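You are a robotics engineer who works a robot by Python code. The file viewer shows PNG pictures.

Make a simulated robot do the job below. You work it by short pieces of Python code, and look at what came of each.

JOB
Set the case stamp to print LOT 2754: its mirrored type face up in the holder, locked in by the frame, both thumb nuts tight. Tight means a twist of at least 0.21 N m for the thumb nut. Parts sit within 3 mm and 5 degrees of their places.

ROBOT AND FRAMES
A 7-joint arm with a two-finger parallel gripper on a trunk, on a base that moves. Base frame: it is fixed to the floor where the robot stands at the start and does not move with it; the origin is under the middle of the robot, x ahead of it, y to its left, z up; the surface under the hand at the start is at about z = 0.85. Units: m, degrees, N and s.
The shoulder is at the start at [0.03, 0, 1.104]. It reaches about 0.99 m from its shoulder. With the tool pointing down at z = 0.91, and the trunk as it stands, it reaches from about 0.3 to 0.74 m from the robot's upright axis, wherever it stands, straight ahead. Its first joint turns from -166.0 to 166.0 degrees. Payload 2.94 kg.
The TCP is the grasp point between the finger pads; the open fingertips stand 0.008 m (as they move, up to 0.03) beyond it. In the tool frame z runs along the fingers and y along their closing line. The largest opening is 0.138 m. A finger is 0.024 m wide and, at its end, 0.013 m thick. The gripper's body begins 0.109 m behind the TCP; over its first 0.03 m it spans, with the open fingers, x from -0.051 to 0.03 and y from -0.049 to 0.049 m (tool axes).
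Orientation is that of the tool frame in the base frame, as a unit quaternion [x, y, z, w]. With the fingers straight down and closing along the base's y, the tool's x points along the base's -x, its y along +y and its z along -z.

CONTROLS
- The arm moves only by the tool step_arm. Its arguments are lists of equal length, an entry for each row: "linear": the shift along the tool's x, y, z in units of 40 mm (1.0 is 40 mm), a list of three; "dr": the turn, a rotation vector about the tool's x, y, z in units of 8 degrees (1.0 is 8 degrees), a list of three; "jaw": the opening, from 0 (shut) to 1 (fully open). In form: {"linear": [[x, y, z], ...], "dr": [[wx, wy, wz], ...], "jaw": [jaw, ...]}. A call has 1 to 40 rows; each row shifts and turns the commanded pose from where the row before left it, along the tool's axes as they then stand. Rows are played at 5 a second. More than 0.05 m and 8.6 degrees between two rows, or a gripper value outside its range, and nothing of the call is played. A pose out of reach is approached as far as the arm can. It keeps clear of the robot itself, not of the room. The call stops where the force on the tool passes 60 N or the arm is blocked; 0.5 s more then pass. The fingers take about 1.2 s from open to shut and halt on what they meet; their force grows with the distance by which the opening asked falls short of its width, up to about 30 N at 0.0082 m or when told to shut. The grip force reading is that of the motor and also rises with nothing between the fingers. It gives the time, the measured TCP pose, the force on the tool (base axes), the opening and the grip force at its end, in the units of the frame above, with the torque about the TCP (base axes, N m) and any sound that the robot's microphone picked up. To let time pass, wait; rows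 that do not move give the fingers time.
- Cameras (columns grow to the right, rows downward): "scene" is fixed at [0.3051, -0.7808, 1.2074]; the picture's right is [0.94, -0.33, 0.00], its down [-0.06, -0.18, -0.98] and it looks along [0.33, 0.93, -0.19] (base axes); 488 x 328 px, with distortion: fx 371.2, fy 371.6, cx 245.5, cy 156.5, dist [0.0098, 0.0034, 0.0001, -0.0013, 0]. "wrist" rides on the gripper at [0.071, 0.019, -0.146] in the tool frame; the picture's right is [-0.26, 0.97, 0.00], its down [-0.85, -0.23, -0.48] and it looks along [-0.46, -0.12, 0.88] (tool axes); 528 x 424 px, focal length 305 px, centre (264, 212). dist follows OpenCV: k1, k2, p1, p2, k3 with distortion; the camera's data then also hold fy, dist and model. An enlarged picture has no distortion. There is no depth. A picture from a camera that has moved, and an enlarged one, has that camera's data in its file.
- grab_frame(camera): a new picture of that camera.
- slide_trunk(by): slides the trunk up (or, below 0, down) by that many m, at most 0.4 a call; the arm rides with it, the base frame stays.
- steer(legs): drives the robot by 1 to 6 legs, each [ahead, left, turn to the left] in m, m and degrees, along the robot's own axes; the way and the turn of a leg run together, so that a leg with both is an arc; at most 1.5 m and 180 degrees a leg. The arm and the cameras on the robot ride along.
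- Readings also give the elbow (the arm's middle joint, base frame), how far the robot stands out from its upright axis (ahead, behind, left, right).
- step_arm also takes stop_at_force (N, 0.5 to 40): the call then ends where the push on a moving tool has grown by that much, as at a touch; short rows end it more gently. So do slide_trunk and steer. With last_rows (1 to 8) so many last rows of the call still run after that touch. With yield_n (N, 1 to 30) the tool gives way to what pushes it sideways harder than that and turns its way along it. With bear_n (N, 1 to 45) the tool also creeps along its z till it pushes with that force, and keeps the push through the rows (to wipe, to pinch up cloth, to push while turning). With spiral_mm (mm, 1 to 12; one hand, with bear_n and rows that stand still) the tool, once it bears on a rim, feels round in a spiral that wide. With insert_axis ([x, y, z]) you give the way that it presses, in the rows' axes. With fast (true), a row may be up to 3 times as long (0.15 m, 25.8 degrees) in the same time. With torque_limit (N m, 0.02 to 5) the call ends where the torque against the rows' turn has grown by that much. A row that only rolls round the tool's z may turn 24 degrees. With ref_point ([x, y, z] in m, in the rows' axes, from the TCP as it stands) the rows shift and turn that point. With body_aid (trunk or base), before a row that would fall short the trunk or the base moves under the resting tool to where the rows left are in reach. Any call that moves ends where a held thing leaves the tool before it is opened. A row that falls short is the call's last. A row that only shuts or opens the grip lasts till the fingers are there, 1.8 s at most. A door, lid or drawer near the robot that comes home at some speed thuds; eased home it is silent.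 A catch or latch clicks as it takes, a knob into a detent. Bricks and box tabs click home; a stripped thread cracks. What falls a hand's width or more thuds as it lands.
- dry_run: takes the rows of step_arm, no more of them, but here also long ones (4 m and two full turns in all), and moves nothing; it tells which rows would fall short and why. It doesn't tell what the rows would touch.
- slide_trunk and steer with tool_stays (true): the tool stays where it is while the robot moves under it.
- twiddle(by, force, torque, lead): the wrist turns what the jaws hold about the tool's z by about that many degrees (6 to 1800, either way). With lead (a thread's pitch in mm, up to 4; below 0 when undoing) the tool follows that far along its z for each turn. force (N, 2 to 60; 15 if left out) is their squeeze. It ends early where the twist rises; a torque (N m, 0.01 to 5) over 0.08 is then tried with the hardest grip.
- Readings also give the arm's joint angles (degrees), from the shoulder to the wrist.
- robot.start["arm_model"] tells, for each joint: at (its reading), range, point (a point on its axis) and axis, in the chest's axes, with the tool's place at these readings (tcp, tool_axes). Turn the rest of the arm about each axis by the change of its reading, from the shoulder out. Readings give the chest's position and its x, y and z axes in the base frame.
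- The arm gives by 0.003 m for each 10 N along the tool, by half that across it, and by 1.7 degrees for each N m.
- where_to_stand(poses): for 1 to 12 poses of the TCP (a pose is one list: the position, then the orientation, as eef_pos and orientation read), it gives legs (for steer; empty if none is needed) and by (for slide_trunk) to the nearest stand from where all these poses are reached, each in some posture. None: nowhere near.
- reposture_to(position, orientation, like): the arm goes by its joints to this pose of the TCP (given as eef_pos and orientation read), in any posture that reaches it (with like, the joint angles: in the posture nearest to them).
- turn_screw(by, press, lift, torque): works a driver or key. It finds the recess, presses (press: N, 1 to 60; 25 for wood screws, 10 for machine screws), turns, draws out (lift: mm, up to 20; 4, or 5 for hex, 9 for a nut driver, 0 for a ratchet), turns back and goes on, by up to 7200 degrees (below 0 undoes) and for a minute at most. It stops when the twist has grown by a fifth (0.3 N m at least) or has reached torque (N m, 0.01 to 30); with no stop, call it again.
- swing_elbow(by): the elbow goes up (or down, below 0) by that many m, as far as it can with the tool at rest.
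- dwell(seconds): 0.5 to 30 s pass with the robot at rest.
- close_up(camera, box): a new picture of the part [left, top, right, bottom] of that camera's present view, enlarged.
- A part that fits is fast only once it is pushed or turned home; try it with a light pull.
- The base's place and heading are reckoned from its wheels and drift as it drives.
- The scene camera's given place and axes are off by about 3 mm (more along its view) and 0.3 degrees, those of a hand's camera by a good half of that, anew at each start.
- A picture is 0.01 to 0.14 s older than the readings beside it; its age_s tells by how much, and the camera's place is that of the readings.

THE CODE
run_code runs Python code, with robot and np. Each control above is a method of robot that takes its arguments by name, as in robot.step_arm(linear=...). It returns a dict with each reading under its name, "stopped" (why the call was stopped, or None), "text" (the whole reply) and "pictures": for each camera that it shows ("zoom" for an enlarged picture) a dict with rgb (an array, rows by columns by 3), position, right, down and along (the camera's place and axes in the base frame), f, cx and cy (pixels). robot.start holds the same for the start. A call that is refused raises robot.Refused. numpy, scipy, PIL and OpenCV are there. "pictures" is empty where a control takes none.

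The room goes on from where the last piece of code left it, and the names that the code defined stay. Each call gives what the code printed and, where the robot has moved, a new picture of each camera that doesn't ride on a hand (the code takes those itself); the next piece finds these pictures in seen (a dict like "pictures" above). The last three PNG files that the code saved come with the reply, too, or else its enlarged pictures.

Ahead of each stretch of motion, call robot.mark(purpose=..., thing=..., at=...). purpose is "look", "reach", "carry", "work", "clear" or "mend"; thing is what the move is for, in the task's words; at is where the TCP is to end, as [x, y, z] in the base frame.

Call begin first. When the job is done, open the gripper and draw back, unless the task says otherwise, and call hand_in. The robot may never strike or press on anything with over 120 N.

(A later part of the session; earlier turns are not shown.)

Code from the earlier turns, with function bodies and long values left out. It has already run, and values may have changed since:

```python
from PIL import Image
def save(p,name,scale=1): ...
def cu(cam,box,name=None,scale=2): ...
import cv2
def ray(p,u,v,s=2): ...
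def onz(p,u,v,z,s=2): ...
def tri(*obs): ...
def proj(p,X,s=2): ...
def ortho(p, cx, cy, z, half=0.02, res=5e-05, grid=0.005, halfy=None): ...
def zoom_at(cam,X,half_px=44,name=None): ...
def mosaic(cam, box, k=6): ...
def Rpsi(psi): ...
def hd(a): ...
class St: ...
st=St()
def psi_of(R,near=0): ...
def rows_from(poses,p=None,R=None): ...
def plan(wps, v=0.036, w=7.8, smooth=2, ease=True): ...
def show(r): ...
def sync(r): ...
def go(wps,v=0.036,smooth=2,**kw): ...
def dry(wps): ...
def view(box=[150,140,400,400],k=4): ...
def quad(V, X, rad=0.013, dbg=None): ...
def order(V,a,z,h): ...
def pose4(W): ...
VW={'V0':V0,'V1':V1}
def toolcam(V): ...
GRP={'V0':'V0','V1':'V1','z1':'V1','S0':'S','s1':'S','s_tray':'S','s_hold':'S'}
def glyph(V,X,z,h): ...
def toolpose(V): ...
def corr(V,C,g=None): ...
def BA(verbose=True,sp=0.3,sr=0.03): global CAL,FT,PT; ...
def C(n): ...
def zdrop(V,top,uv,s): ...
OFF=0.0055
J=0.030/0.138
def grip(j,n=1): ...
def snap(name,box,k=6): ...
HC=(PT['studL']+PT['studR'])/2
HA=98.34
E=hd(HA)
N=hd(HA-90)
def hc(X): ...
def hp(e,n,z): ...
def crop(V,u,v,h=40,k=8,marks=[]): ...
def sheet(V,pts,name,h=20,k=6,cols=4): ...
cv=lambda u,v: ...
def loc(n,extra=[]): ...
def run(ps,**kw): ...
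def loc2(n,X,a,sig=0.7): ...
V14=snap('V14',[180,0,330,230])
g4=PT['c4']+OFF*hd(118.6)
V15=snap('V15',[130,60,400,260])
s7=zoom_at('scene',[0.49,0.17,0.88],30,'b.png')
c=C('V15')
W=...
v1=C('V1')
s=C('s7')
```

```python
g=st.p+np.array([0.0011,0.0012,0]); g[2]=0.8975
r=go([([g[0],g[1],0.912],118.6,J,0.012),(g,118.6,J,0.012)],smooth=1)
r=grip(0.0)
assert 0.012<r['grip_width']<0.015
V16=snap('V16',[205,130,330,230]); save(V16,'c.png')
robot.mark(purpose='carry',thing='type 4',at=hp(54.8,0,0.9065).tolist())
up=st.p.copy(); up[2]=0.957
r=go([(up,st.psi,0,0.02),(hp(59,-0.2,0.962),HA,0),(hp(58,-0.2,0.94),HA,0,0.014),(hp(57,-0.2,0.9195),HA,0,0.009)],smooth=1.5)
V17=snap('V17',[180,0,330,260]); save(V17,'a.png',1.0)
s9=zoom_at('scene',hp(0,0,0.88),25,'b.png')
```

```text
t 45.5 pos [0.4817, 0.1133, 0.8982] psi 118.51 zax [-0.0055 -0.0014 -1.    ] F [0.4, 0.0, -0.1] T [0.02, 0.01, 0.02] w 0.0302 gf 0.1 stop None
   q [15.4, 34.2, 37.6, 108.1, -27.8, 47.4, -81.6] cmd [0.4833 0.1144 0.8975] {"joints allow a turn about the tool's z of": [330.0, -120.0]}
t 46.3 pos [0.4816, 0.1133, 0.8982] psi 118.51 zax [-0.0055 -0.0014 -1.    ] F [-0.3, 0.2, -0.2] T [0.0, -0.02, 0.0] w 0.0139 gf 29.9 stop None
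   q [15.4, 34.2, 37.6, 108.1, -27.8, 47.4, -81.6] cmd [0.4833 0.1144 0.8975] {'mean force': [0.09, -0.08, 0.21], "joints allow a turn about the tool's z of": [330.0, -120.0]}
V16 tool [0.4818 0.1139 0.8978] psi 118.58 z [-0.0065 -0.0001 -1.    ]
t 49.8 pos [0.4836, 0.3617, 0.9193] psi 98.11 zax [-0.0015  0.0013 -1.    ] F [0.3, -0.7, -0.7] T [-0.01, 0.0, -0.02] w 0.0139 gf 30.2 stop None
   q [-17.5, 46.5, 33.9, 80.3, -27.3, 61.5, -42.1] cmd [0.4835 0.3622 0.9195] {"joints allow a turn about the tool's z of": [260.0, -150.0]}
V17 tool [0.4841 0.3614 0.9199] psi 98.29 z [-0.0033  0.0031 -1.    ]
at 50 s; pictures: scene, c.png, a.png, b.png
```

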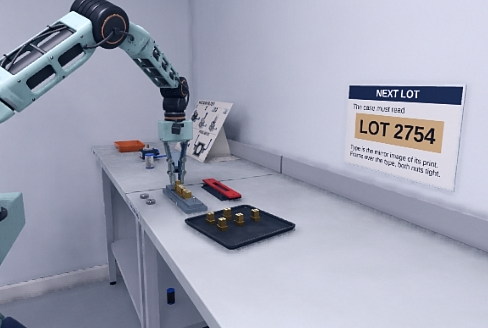

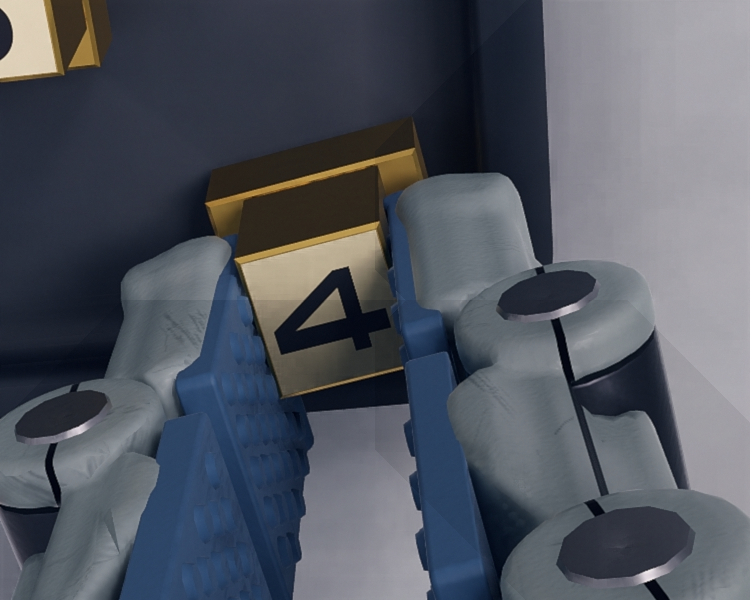

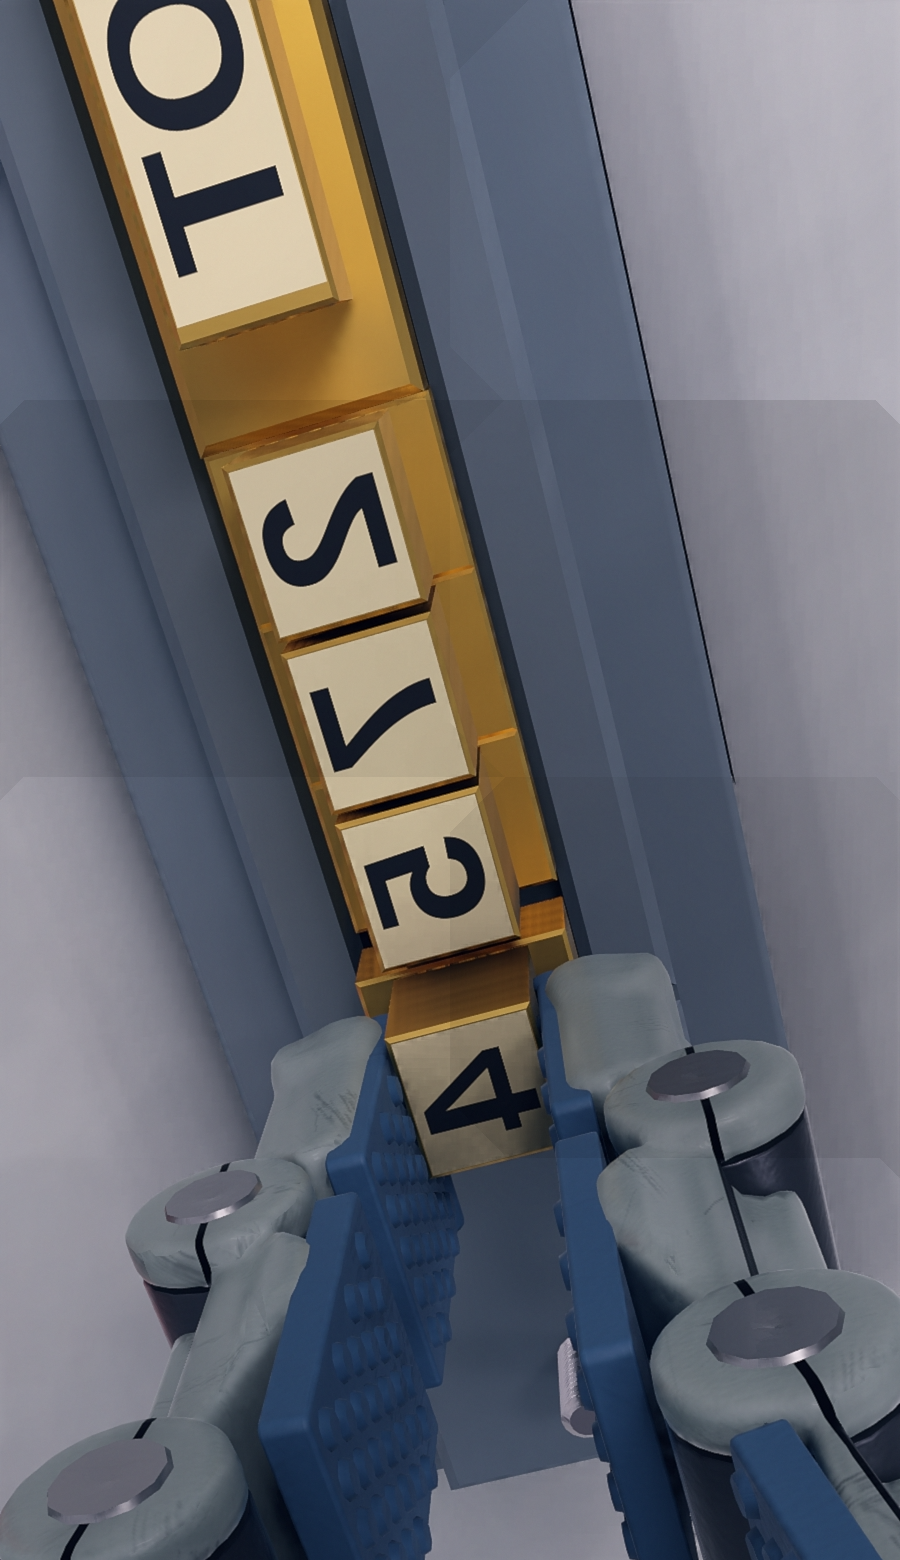

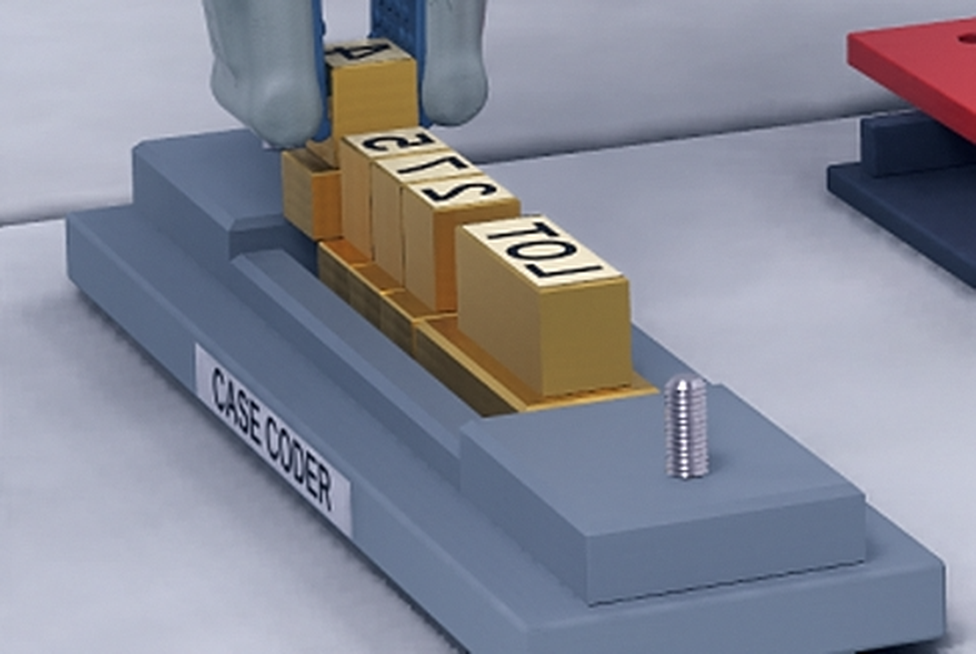

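```python
c14=C('V14'); X=[PT['LOT0'],PT['LOT1']];a17=[(177,328),(327,282)]
for e in (0.9,17):
    a,W=order(c14,quad(c14,hp(e,0,0.8932),0.009),0.8932,8); print(pose4(W),hc(W.mean(0))); X+=list(W)
    c=C('V17'); a,W=order(c,quad(c,hp(e,0,0.8932),0.009),0.8932,8); a17+=list(a)
c=loc2('V17',X,a17)
a,W=order(c,quad(c,hp(33,0,0.8932),0.009),0.8932,8); print(pose4(W),hc(W.mean(0)))
for p in [(357,933),(558,878)]: print('5 foot',hc(onz(c,*p,0.8752,1)))
def intool(c,uv,zt,s=1):
    o,d=ray(c,*uv,s); o=c['tR'].T@(o-c['tp']); d=c['tR'].T@d; return o+d*(zt-o[2])/d[2]
c16=C('V16')
for uv,zt in [((209,171),.0425),((413,117),.0425),((205,205),.0305),((414,148),.0305),((235,260),.0135),((378,221),.0135)]:
    t=intool(c16,uv,zt); print(t*1000,hc(c['tp']+c['tR']@t))
# the same for the 5, when it was seated
c12=C('V12')
for uv,zt in [((215,182),.0425),((417,129),.0425),((208,216),.0305),((420,162),.0305),((237,275),.0135),((383,235),.0135)]:
    t=intool(c12,uv,zt); print(t*1000,hc(c14['tp']+c14['tR']@t))
```

```text
(array([0.4916, 0.3066, 0.8932]), np.float64(8.29), np.float64(8.26), np.float64(13.04), np.float64(14.04)) [  0.81  -0.2  893.2 ]
(array([0.4893, 0.3224, 0.8932]), np.float64(8.31), np.float64(8.28), np.float64(13.03), np.float64(14.02)) [ 16.77  -0.17 893.2 ]
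loc [-0.61  0.68 -0.75  0.01  0.   -0.01] rms 0.34 tool [ 56.95  -0.21 919.15] cmd [ 57.   -0.2 919.5]
(array([0.4871, 0.3375, 0.8932]), np.float64(15.15), np.float64(8.29), np.float64(13.12), np.float64(12.5)) [ 32.01  -0.16 893.2 ]
5 foot [ 40.89  10.87 875.2 ]
5 foot [ 40.76 -11.29 875.2 ]
[ 14.6592 -11.3731  42.5   ] [ 42.44  11.03 876.56]
[14.6733 11.0175 42.5   ] [ 42.45 -11.36 876.63]
[ 14.9759 -10.7891  30.5   ] [ 42.08  10.48 888.56]
[15.205  10.9337 30.5   ] [ 41.87 -11.24 888.62]
[14.6004 -6.6952 13.5   ] [ 42.4    6.43 905.58]
[14.8078  6.984  13.5   ] [ 42.2   -7.24 905.61]
[ 13.3282 -11.1195  42.5   ] [ 24.62  10.92 865.21]
[13.3123 11.1034 42.5   ] [ 24.62 -11.31 865.21]
[ 13.7878 -10.8457  30.5   ] [ 24.14  10.64 877.21]
[13.6595 11.1535 30.5   ] [ 24.25 -11.36 877.21]
[13.14   -6.9483 13.5   ] [ 24.76   6.74 894.21]
[13.3857  7.0796 13.5   ] [ 24.5   -7.29 894.21]
at 50 s; pictures: none, as the robot has not moved
```

```python
r=go([(hp(55.7,-0.2,0.9182),HA,0,0.002),(hp(55.5,-0.2,0.914),HA,0,0.002),(hp(55.5,-0.2,0.909),HA,0,0.003),(hp(55.5,-0.2,0.9068),HA,0,0.0012)],smooth=0.5,stop_at_force=5)
V18=snap('V18',[180,0,330,260]); save(V18,'a.png',0.7)
s9=zoom_at('scene',hp(0,0,0.88),25,'b.png')
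```

```text
t 51.7 pos [0.4837, 0.3611, 0.9081] psi 98.11 zax [-0.0002  0.0028 -1.    ] F [0.3, 1.2, 1.6] T [-0.03, -0.05, 0.01] w 0.0139 gf 29.2 stop None
   q [-17.5, 47.2, 33.5, 81.0, -27.7, 60.1, -41.9] cmd [0.4837 0.3607 0.9068] {"joints allow a turn about the tool's z of": [260.0, -150.0]}
V18 tool [0.4845 0.3589 0.9089] psi 98.32 z [-0.0026  0.002  -1.    ]
at 52 s; pictures: scene, a.png, b.png
```

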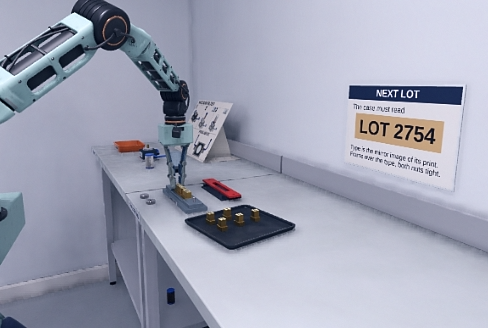

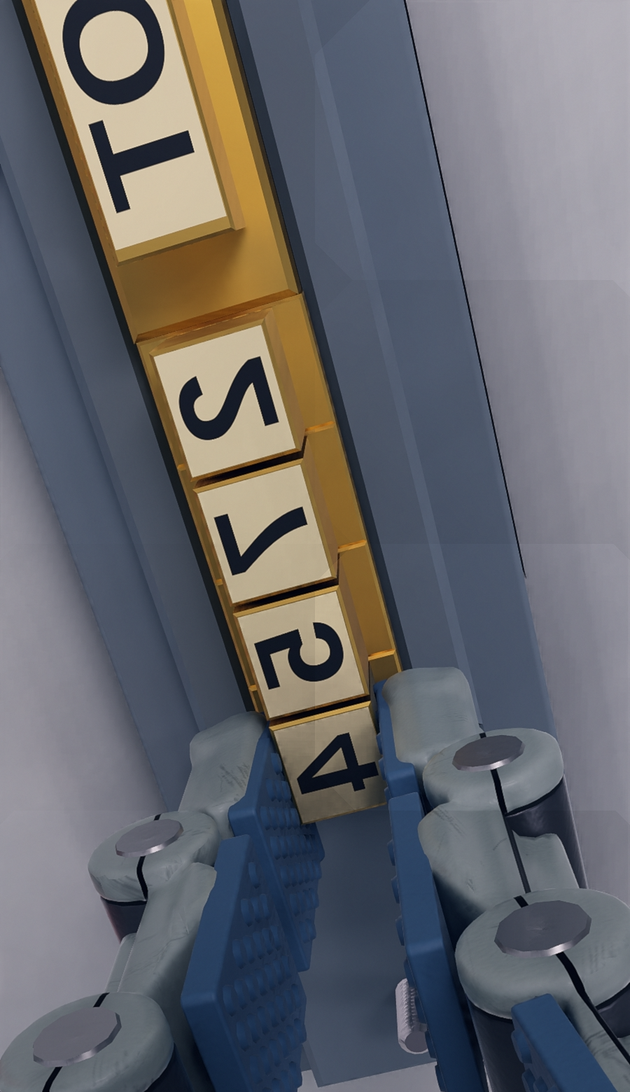

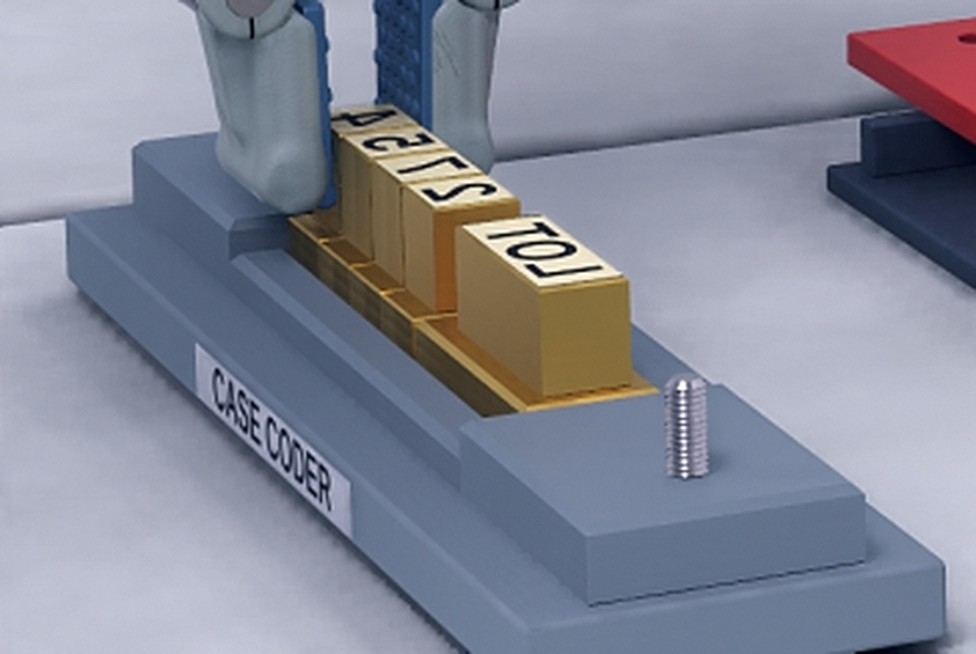

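```python
v0=C('V0'); FC=(PT['holeL']+PT['holeR'])/2; ax=PT['holeL']-PT['holeR']; FA=np.degrees(np.arctan2(ax[1],ax[0])); print(FC,FA)
fc=lambda X:np.array([(X-FC)@hd(FA),(X-FC)@hd(FA-90)]).round(5)*1000
for p in[(869,1005),(918,1091),(1639,869),(1611,770)]: print(fc(onz(v0,*p,0.8706,1)))
for k in('w0','w1','w2','w3'): print(fc(PT[k]))
s=C('s1'); t=onz(s,229,370,0.8706); print(fc(t),zdrop(s,t,(229,391),2))
JF=0.056/0.138
robot.mark(purpose='clear',thing='type 4',at=hp(56,-0.2,0.945).tolist())
r=run([(hp(55.6,-0.2,0.9075),st.R,J,st.psi)]*2)
robot.mark(purpose='reach',thing='frame',at=[float(FC[0]),float(FC[1]),0.891])
r=go([(hp(56,-0.2,0.945),HA,J+0.03,0.02),([FC[0],FC[1],0.945],FA,JF),([FC[0],FC[1],0.918],FA,JF,0.02)],smooth=1.5)
V19=snap('V19',[130,0,400,345]); save(V19,'a.png',0.6)
s19=zoom_at('scene',[0.56,0.33,0.88],45,'b.png')
```

```text
[0.6248 0.3564 0.8706] 98.37670495720847
[-111.46  -20.21]
[-111.31   18.93]
[111.48  19.55]
[111.44 -18.91]
[-58.35  -8.56]
[-58.98   8.05]
[58.9   8.05]
[59.25 -7.72]
[-112.8   -20.27] [0.6211 0.2418 0.8652]
t 52.7 pos [0.4824, 0.3606, 0.909] psi 98.11 zax [-0.0002  0.0028 -1.    ] F [-0.5, 0.4, -0.5] T [-0.01, 0.0, -0.01] w 0.0299 gf 0.0 stop None
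   q [-17.6, 47.1, 33.5, 81.2, -27.7, 60.0, -41.8] cmd [0.4837 0.3608 0.9075] {"joints allow a turn about the tool's z of": [260.0, -150.0]}
t 55.0 pos [0.626, 0.3563, 0.9172] psi 98.28 zax [-0.0041 -0.0017 -1.    ] F [0.2, 0.3, -0.4] T [-0.04, 0.01, 0.03] w 0.0555 gf 0.0 stop None
   q [-22.6, 68.8, 30.6, 33.0, -28.5, 82.5, -59.5] cmd [0.6248 0.3564 0.918 ] {"joints allow a turn about the tool's z of": [240.0, -120.0]}
V19 tool [0.6248 0.3546 0.9178] psi 98.32 z [-0.0083 -0.0007 -1.    ]
at 55 s; pictures: scene, a.png, b.png
```

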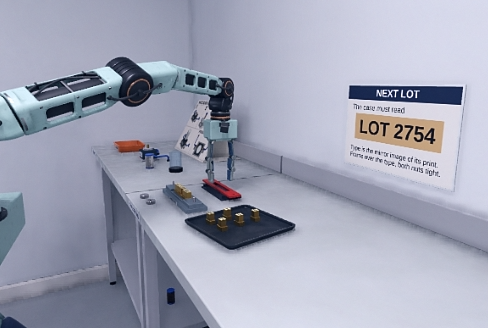

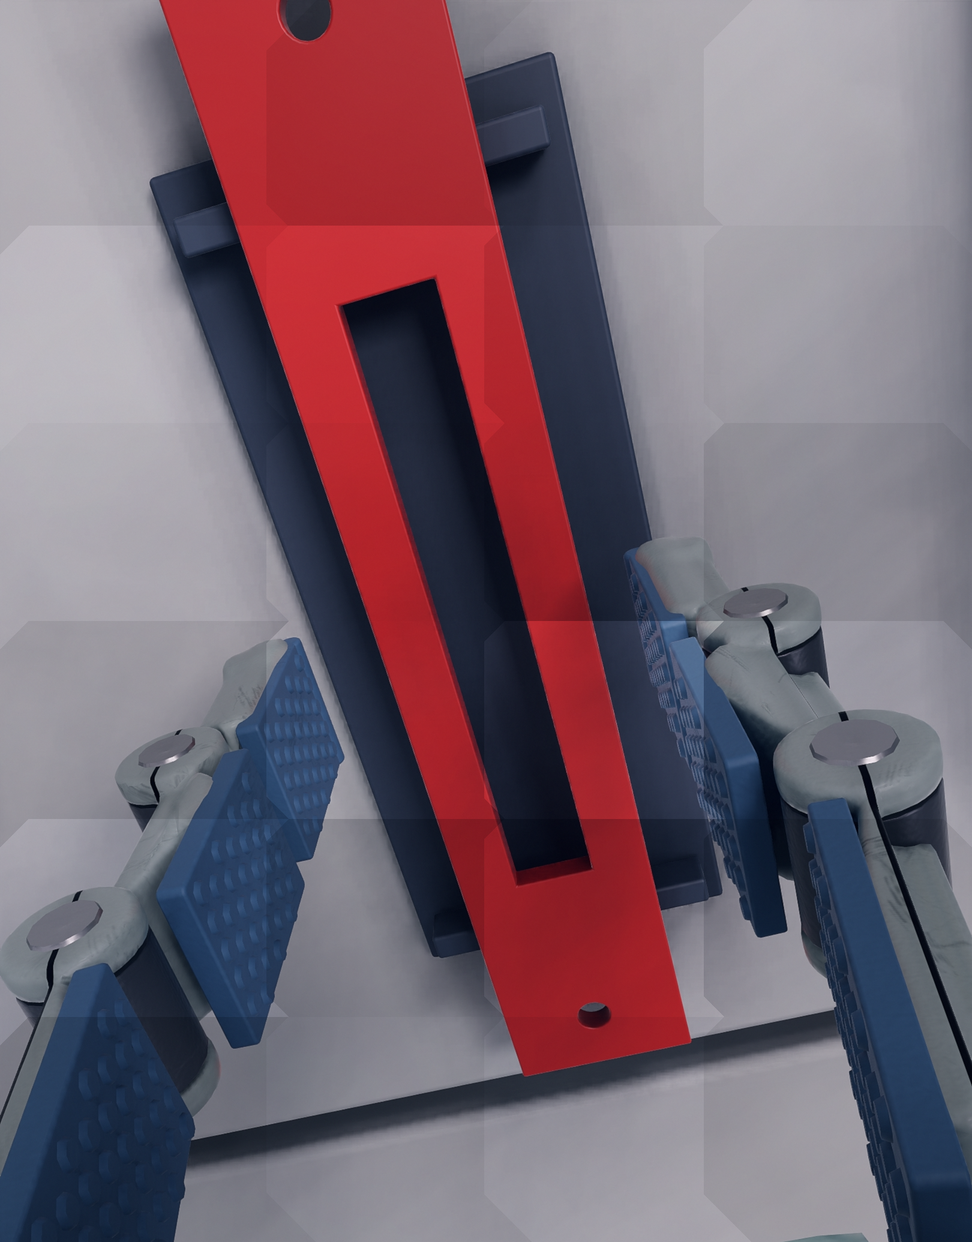

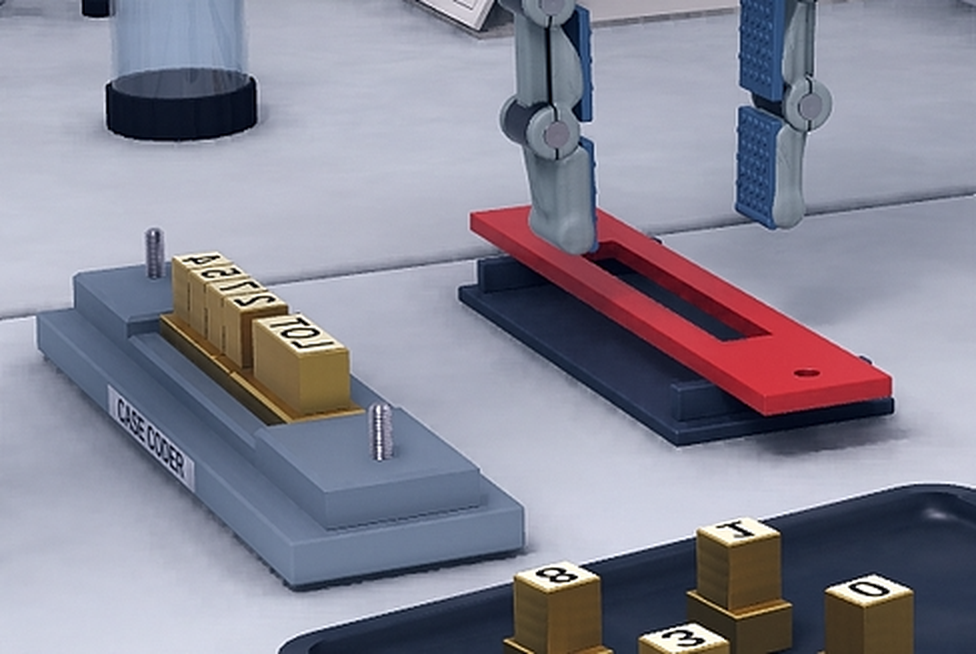

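```python
c=C('V19')
W=np.array([onz(c,*p,0.8706,0.6) for p in[(517,886),(337,305),(437,276),(592,870)]]); print(pose4(W),'shift',W.mean(0)-c['tp'])
print([fc(onz(c,*p,0.8706,0.6)) for p in[(594.5,1014.5),(305,12),(278,14),(332,11),(525,1077),(691,1043),(160,0),(445,0)]])
for zt in (0.024,0.026,0.028): print(zt,[intool(c,p,zt,0.6)[:2]*1000 for p in[(300,640),(344,757),(624,555)]])
VW['s19']=s19;GRP['s19']='S'; s=C('s19')
print(tri((c,300,640,.6),(s,772,229)),tri((c,344,757,.6),(s,736,208)),tri((c,624,555,.6),(s,598,249)))
print('rest plate',tri((c,552,54,.6),(s,677,433)))
VW['s9']=s9;GRP['s9']='S'; s=C('s9'); v0=C('V0')
print('end block',hc(tri((s,229,231),(v0,720+1335/3,430+135/3,1))[0]),'wall',hc(tri((s,231,262),(v0,720+1321/3,430+108/3,1))[0]))
```

```text
(array([0.624 , 0.3552, 0.8706]), np.float64(98.1), np.float64(-82.36), np.float64(118.22), np.float64(16.53)) shift [-0.0008  0.0006 -0.0472]
[array([96.76, -0.7 ]), array([-98.85,  -1.07]), array([-99.66,   2.79]), array([-97.94,  -4.89]), array([110.98,  19.18]), array([111.07, -20.32]), array([-105.72,   18.64]), array([-94.89, -21.08])]
0.024 [array([ 12.9762, -26.9806]), array([ -9.6802, -26.9822]), array([13.1696, 27.5121])]
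0.026 [array([ 12.2908, -27.5412]), array([-10.6339, -27.5428]), array([12.4865, 27.5969])]
0.028 [array([ 11.6055, -28.1018]), array([-11.5876, -28.1034]), array([11.8034, 27.6817])]
(array([0.6549, 0.3471, 0.8893]), [0.8, 0.8]) (array([0.6508, 0.3694, 0.8908]), [0.3, 0.3]) (array([0.599 , 0.3388, 0.8902]), [0.1, 0.1])
rest plate (array([0.6022, 0.2666, 0.8549]), [0.3, 0.3])
end block [ 57.75 -20.75 874.55] wall [ 57.42 -20.72 869.41]
at 55 s; pictures: none, as the robot has not moved
```

```python
g=st.p+np.array([-0.0006,0.0006,0]); g[2]=0.8902
r=go([([g[0],g[1],0.905],98.2,JF,0.012),(g,98.2,JF,0.012)],smooth=1)
r=grip(0.0)
V20=snap('V20',[130,0,400,345]); save(V20,'a.png',0.6)
s20=zoom_at('scene',[0.62,0.34,0.88],30,'b.png')
```

```text
t 56.2 pos [0.6238, 0.3554, 0.8897] psi 98.28 zax [-0.0028 -0.0002 -1.    ] F [0.6, 0.5, 0.2] T [0.0, -0.03, -0.01] w 0.0555 gf 0.1 stop None
   q [-22.1, 69.6, 30.1, 36.2, -28.6, 78.8, -58.7] cmd [0.6242 0.357  0.8902] {"joints allow a turn about the tool's z of": [240.0, -120.0]}
t 57.2 pos [0.6238, 0.3554, 0.8899] psi 98.28 zax [-0.0028 -0.0002 -1.    ] F [0.2, 0.4, 0.8] T [-0.04, 0.0, 0.0] w 0.0401 gf 29.3 stop None
   q [-22.0, 69.6, 30.1, 36.2, -28.6, 78.8, -58.7] cmd [0.6242 0.357  0.8902] {'mean force': [0.15, 0.14, -0.09], "joints allow a turn about the tool's z of": [240.0, -120.0]}
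V20 tool [0.6232 0.3565 0.8902] psi 98.30 z [-0.0062  0.0017 -1.    ]
at 57 s; pictures: scene, a.png, b.png
```

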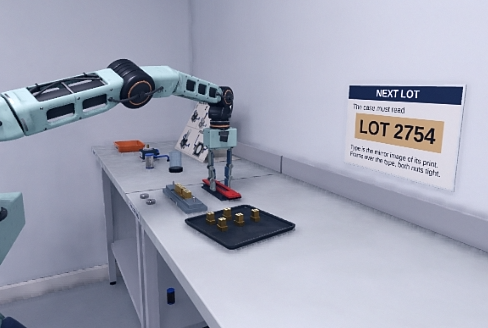

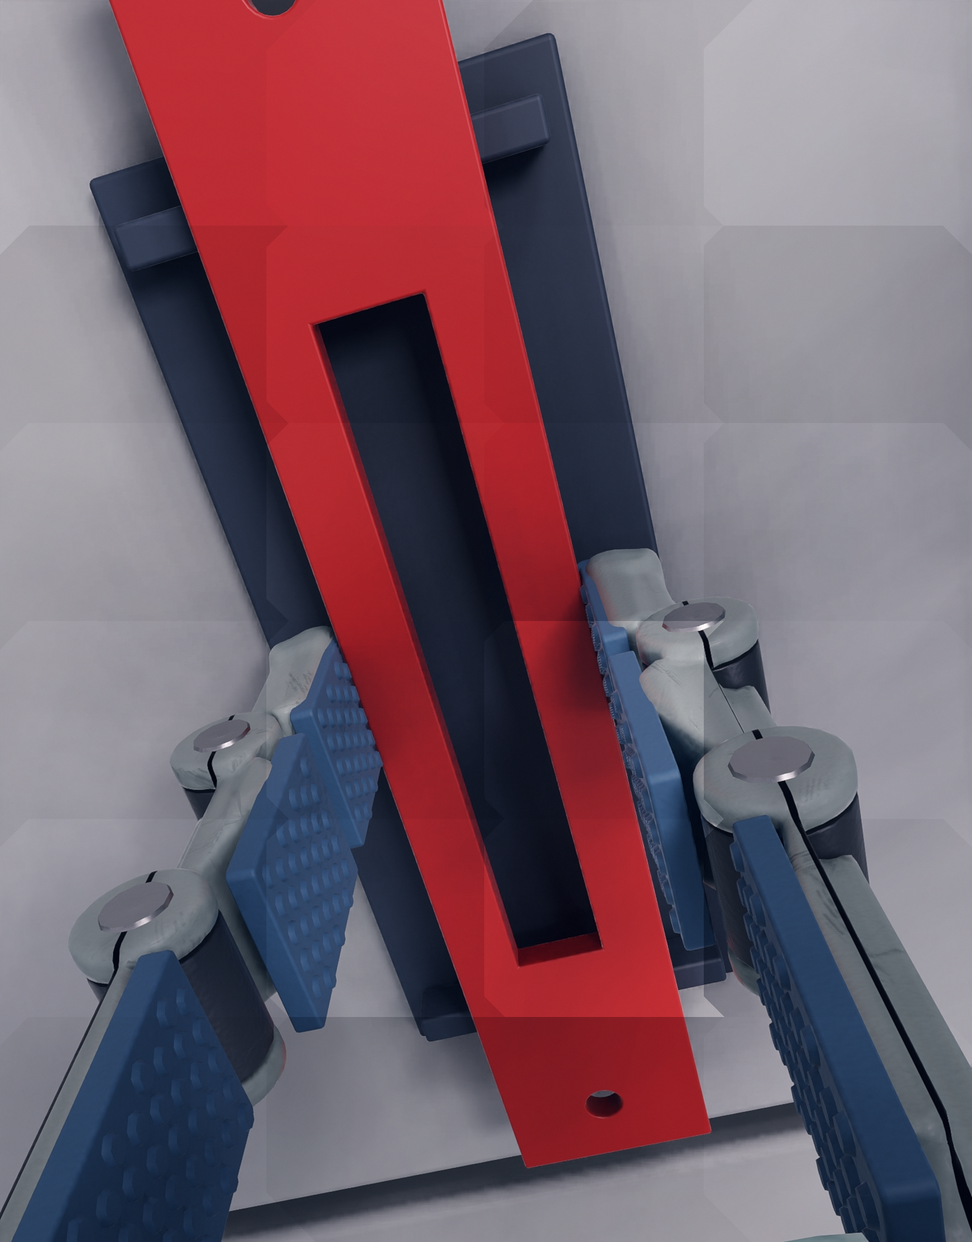

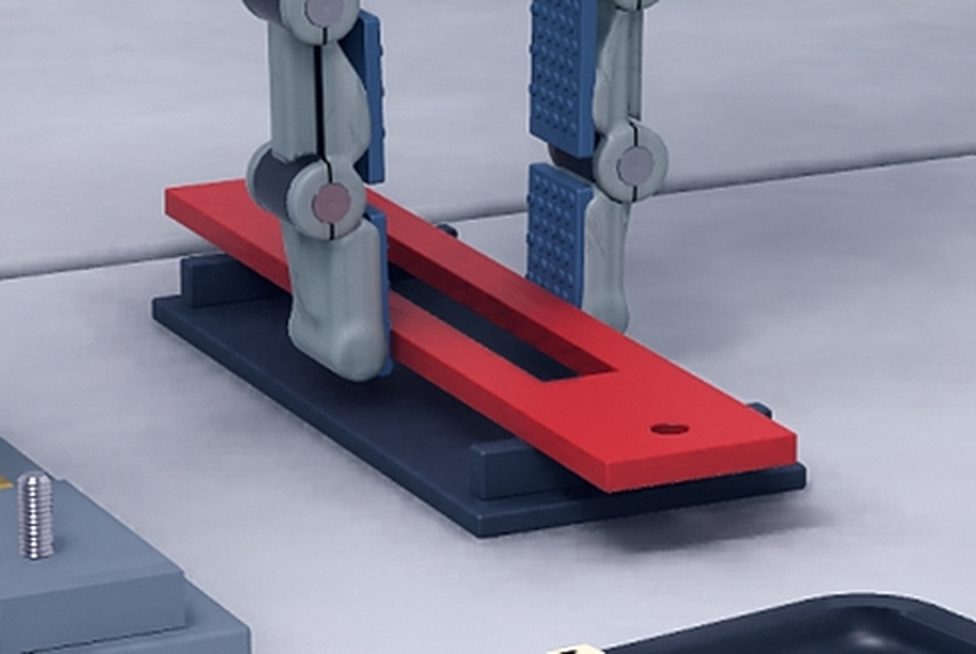

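```python
c=C('V20')
WP=np.array([(518,967),(310,324),(426,290),(603,950)])/0.6
W=np.array([onz(c,*p,0.8706,1) for p in WP]); print(pose4(W),'in tool',c['tR'].T@(W.mean(0)-c['tp']))
d=W.mean(0)-c['tp']; d[2]=0
t=hp(-0.7,-0.1,0.9225)-d
robot.mark(purpose='carry',thing='frame',at=[float(t[0]),float(t[1]),0.901])
up=st.p.copy(); up[2]=0.94
r=go([(up,st.psi,0,0.016),([t[0],t[1],0.945],HA,0,0.03),(t,HA,0,0.01)],smooth=1.5)
V21=snap('V21',[130,0,400,345]); save(V21,'a.png',0.6); c=loc('V21')
s21=zoom_at('scene',hp(0,0,0.885),30,'b.png')
```

```text
(array([0.6231, 0.3566, 0.8706]), np.float64(98.11), np.float64(-82.37), np.float64(118.08), np.float64(16.65)) in tool [-0.0001 -0.      0.0196]
t 60.0 pos [0.4912, 0.3058, 0.9239] psi 98.28 zax [-0.0028 -0.0002 -1.    ] F [-0.2, 0.0, -0.4] T [0.01, 0.01, 0.04] w 0.0401 gf 29.2 stop None
   q [-10.5, 42.5, 34.4, 87.0, -26.4, 59.0, -46.5] cmd [0.492  0.3049 0.9225] {"joints allow a turn about the tool's z of": [270.0, -150.0]}
V21 tool [0.492  0.3055 0.9234] psi 98.32 z [-0.0053 -0.001  -1.    ]
loc [-27.06 -24.   157.16   0.94  -0.55   0.94] rms 103.91 tool [ -20.18  -30.2  1080.54] cmd [ -0.89  -0.   922.5 ]
at 60 s; pictures: scene, a.png, b.png
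```

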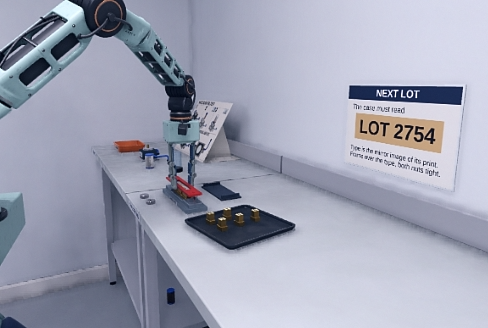

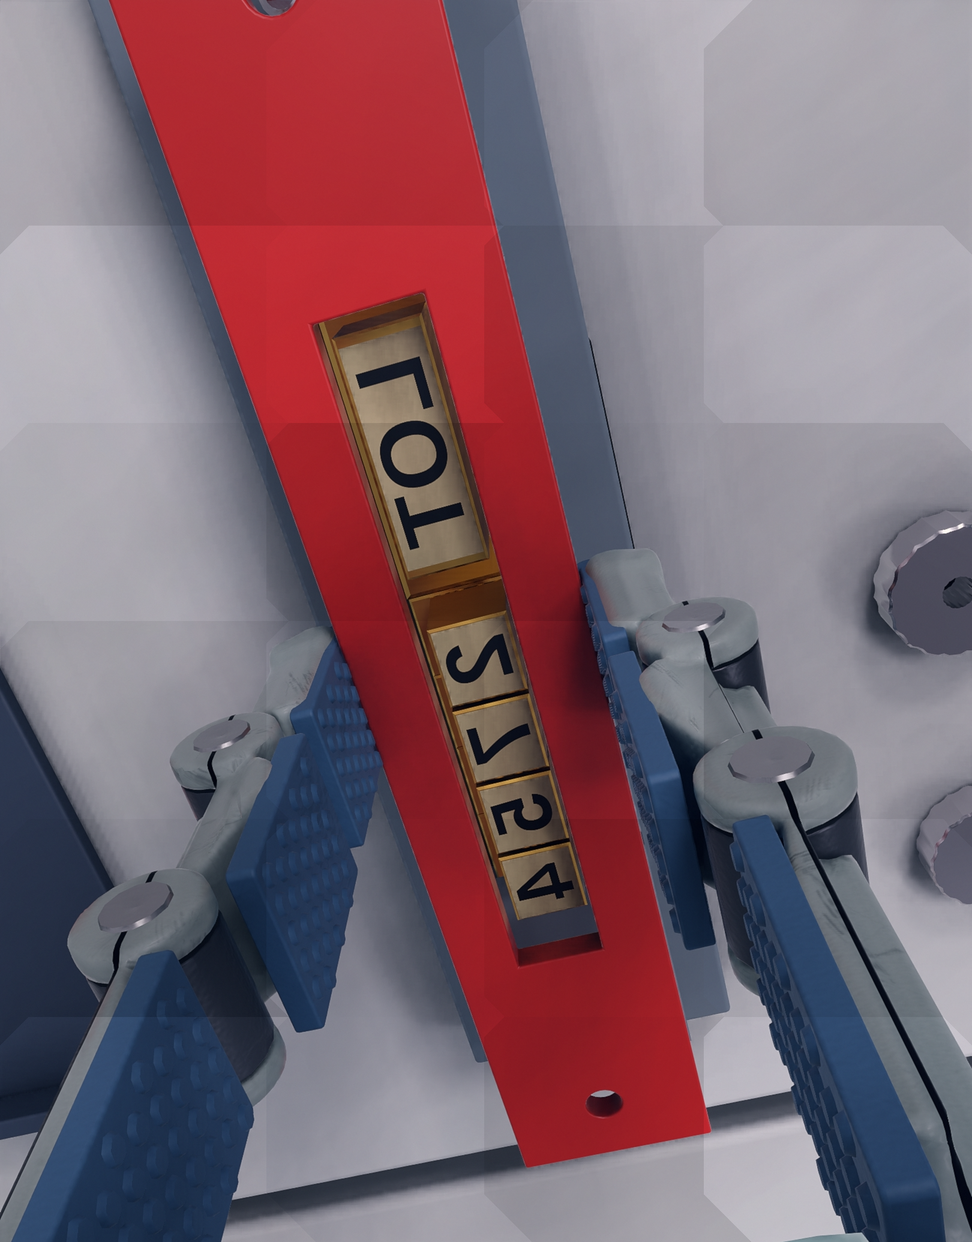

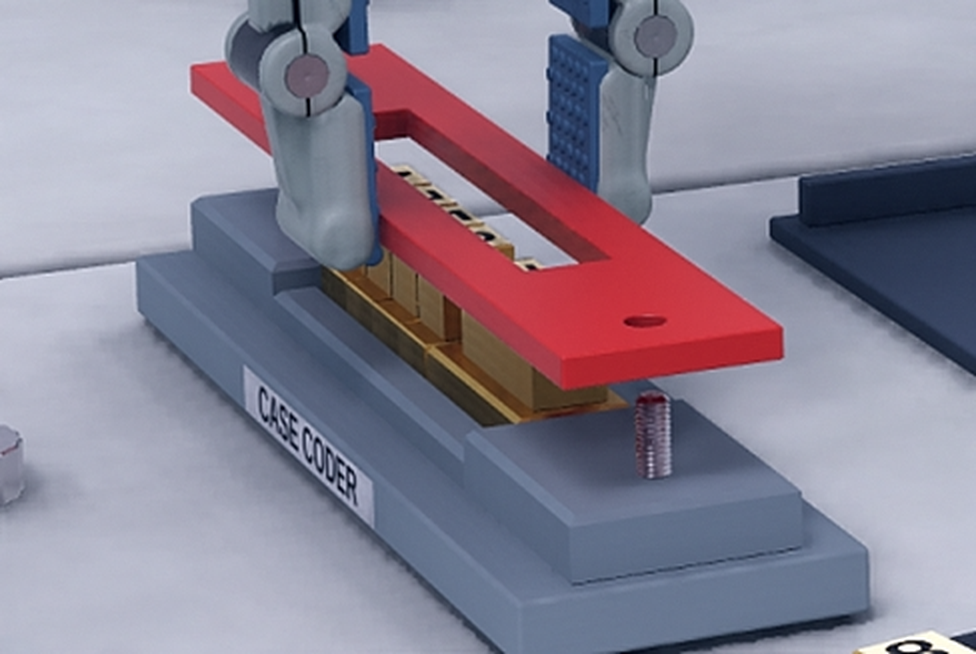

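```python
CAL['V21']=np.zeros(6); c=C('V21'); c20=C('V20')
FW=[c20['tR'].T@(onz(c20,*p,0.8706,1)-c20['tp']) for p in list(WP)+[(604.5/.6,1103.5/.6)]]
def hortho(V,z,e0,e1,n0,n1,res=0.1,pts=[],circ=[]):
    es=e1-(np.arange(int((e1-e0)/res))+.5)*res; ns=n1-(np.arange(int((n1-n0)/res))+.5)*res
    Nn,Ee=np.meshgrid(ns,es,indexing='ij'); P=HC+Ee[...,None]*E/1000+Nn[...,None]*N/1000+[0,0,z]
    uv=proj(V,P,1).astype(np.float32)-.5; im=cv2.remap(np.asarray(V['rgb']).astype(np.uint8),uv[...,0],uv[...,1],cv2.INTER_CUBIC)
    f=lambda q:((e1-q[0])/res,(n1-q[1])/res)
    if len(pts): cv2.polylines(im,[np.array([f(q) for q in pts]).astype(np.int32)],True,(0,255,0),1)
    for q in circ: cv2.circle(im,tuple(int(x) for x in f(q)),int(q[2]/res),(0,255,0),1)
    return im
Wn=np.array([hc(c['tp']+c['tR']@f) for f in FW]); print(Wn,Wn[:4].mean(0))
im=hortho(c,0.8932,-64,64,-12,12,0.08,Wn[:4]); Image.fromarray(im).save('a.png')
for p in[(339,351),(422,326),(485,551),(408,573),(517,919),(584,904)]: print(hc(onz(c,*p,0.8932,.6)))
VW['s21']=s21;GRP['s21']='S'; s=C('s21')
print('hole',hc(onz(s,645,321,0.9038)),'stud',hc(onz(s,652,394,0.8902)))
# fix e and compare n in the scene
def one(s,uv,e):
    o,d=ray(s,*uv); t=(e/1000-(o-HC)@E)/(d@E); return hc(o+t*d)
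print(one(s,(645,321),-98.3),one(s,(652,394),-98.3),one(s,(654,472),-98.3))
```

```text
[[ 58.65   8.37 903.64]
 [-59.3    8.22 903.98]
 [-59.23  -8.68 903.97]
 [ 58.98  -8.01 903.63]
 [ 97.61   0.05 903.53]] [ -0.225  -0.025 903.805]
[-53.78   7.1  893.2 ]
[-53.86  -5.98 893.2 ]
[-18.05  -6.01 893.2 ]
[-17.8    7.28 893.2 ]
[ 55.31   7.38 893.2 ]
[ 55.28  -6.1  893.2 ]
hole [-98.75  -1.03 903.8 ] stud [-97.75   0.29 890.2 ]
[-98.3   -0.87 903.66] [-98.3    0.09 890.38] [-98.3    0.13 876.26]
at 60 s; pictures: a.png
```

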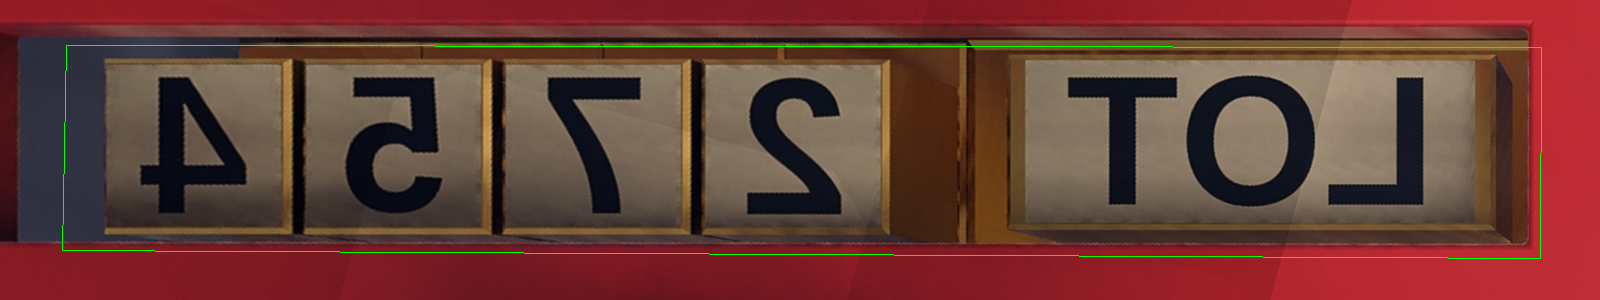

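```python
r=go([(hp(-1.25,0.6,0.9195),HA+0.16,0,0.002),(hp(-1.25,0.6,0.9125),HA+0.16,0,0.0025),(hp(-1.25,0.6,0.903),HA+0.16,0,0.004),(hp(-1.25,0.6,0.8992),HA+0.16,0,0.0013)],smooth=0.5,stop_at_force=5)
V22=snap('V22',[130,0,470,345]); save(V22,'a.png',0.55)
s22=zoom_at('scene',hp(0,0,0.885),30,'b.png')
```

```text
t 62.4 pos [0.4922, 0.3044, 0.9021] psi 98.28 zax [-0.0028 -0.0002 -1.    ] F [-0.6, -0.4, 2.7] T [0.06, 0.03, 0.02] w 0.0401 gf 29.5 stop None
   q [-11.0, 44.2, 33.4, 87.8, -27.3, 56.5, -46.0] cmd [0.4927 0.3047 0.8992] {"joints allow a turn about the tool's z of": [270.0, -150.0]}
V22 tool [0.4932 0.3035 0.9025] psi 98.30 z [-0.0025  0.0008 -1.    ]
at 62 s; pictures: scene, a.png, b.png
```

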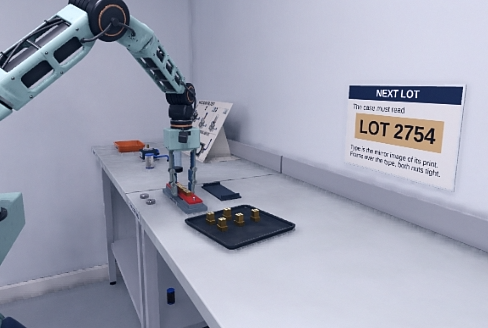

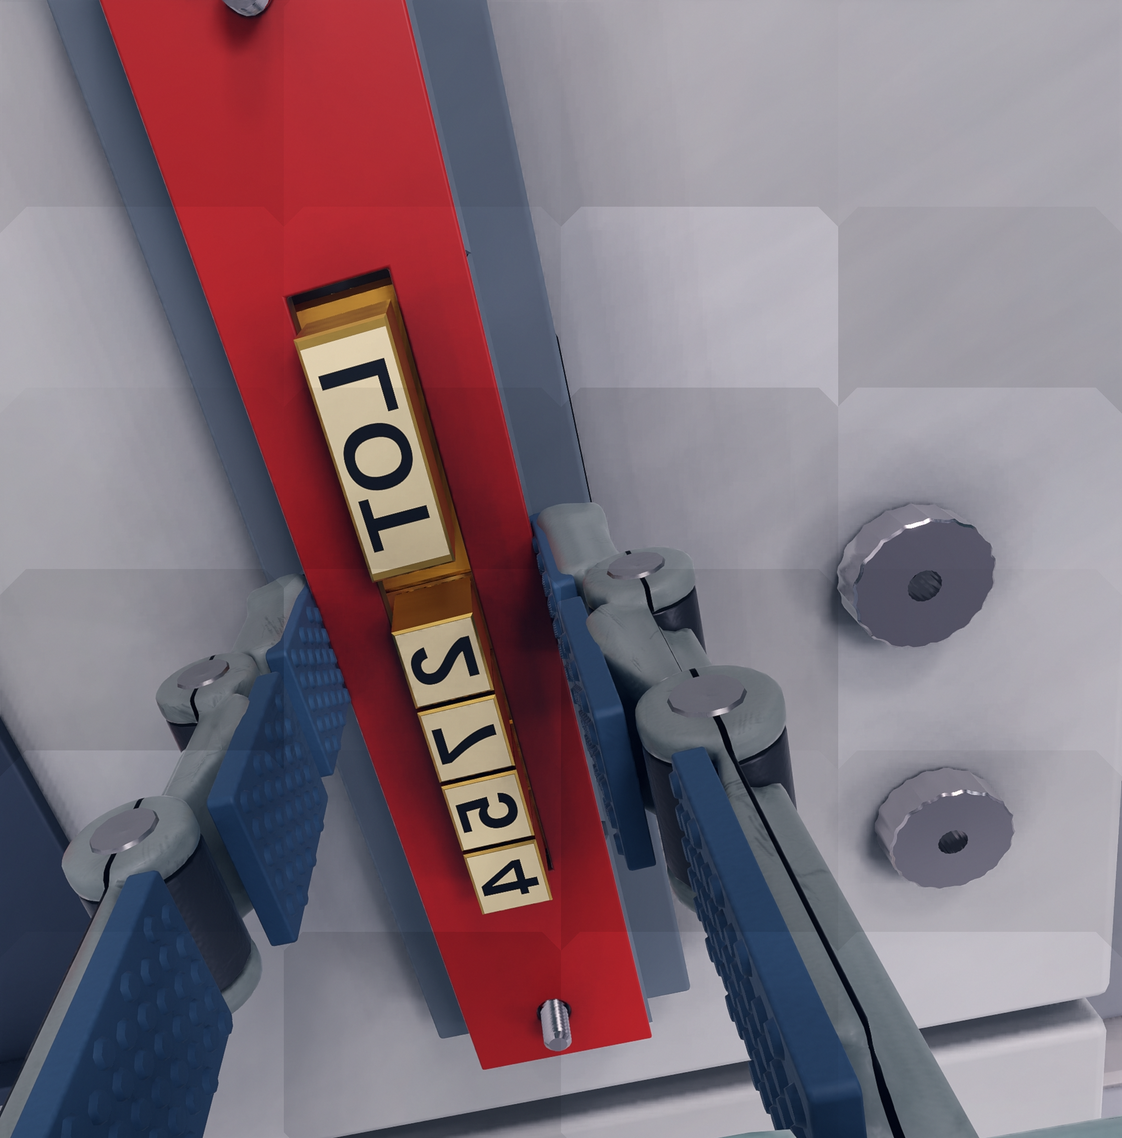

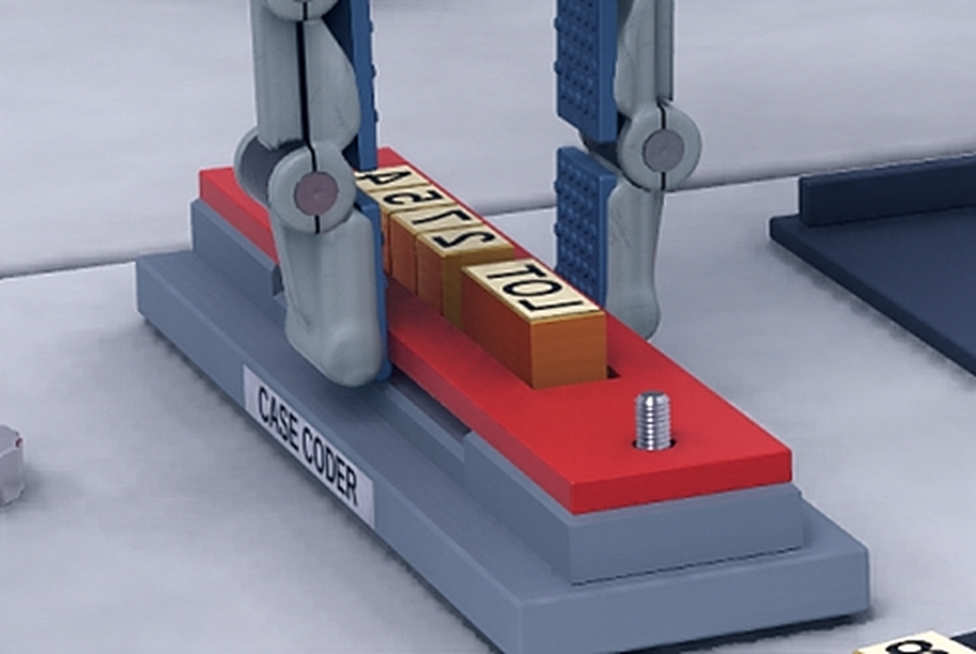

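```python
c=loc('V22')
print('nutA',tri((c,924.5,585.5,.55),(C('V0'),936,254,1),(C('V4'),2213,890,1)),'nutB',tri((c,953.5,842,.55),(C('V0'),1189,136,1),(C('V4'),2272,1319,1)))
A=onz(c,924.5,585.5,0.86,.55); print([np.linalg.norm(onz(c,*p,0.86,.55)-A) for p in[(995,580),(917,646),(925,522),(855,592)]])
print('studL',hc(onz(c,557,1041,0.8902,.55)))
JN=0.046/0.138
robot.mark(purpose='clear',thing='frame',at=hp(-1.2,0.5,0.945).tolist())
r=run([(hp(-1.25,0.6,0.901),st.R,0.052/0.138,st.psi)]*2)
nA=PT['nutA']
robot.mark(purpose='reach',thing='first thumb nut',at=[float(nA[0]),float(nA[1]),0.881])
r=go([(hp(-1.25,0.6,0.945),HA,0.052/0.138,0.02),([nA[0],nA[1],0.94],HA,JN),([nA[0],nA[1],0.902],HA,JN,0.02)],smooth=1.5)
V23=snap('V23',[170,100,360,260]); save(V23,'a.png',0.9)
s23=zoom_at('scene',[0.44,0.3,0.875],35,'b.png')
```

```text
loc [-0.96  0.61 -0.62 -0.    0.    0.  ] rms 0.15 tool [ -1.69   0.05 901.92] cmd [ -1.25   0.6  899.2 ]
nutA (array([0.3964, 0.3174, 0.8599]), [0.1, 0.1, 0.1]) nutB (array([0.3832, 0.3821, 0.8599]), [0.1, 0.0, 0.1])
[np.float64(0.013762829168344615), np.float64(0.013379496285239996), np.float64(0.013421072627079396), np.float64(0.013619186690457497)]
studL [ 96.8    0.41 890.2 ]
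t 63.1 pos [0.4921, 0.3044, 0.902] psi 98.28 zax [-0.0028 -0.0002 -1.    ] F [0.3, -0.5, 0.1] T [0.0, -0.03, 0.01] w 0.052 gf 0.2 stop None
   q [-10.9, 44.2, 33.4, 87.9, -27.3, 56.5, -46.0] cmd [0.4927 0.3047 0.901 ] {"joints allow a turn about the tool's z of": [270.0, -150.0]}
t 65.3 pos [0.3962, 0.3181, 0.9037] psi 98.35 zax [-0.0015  0.0013 -1.    ] F [0.3, 0.5, -0.5] T [0.03, 0.01, -0.01] w 0.0463 gf 0.0 stop None
   q [-14.2, 34.9, 34.8, 104.3, -25.7, 48.8, -36.9] cmd [0.3963 0.3174 0.902 ] {"joints allow a turn about the tool's z of": [280.0, -160.0]}
V23 tool [0.3951 0.3164 0.9059] psi 98.42 z [-0.0011  0.0006 -1.    ]
at 65 s; pictures: scene, a.png, b.png
```

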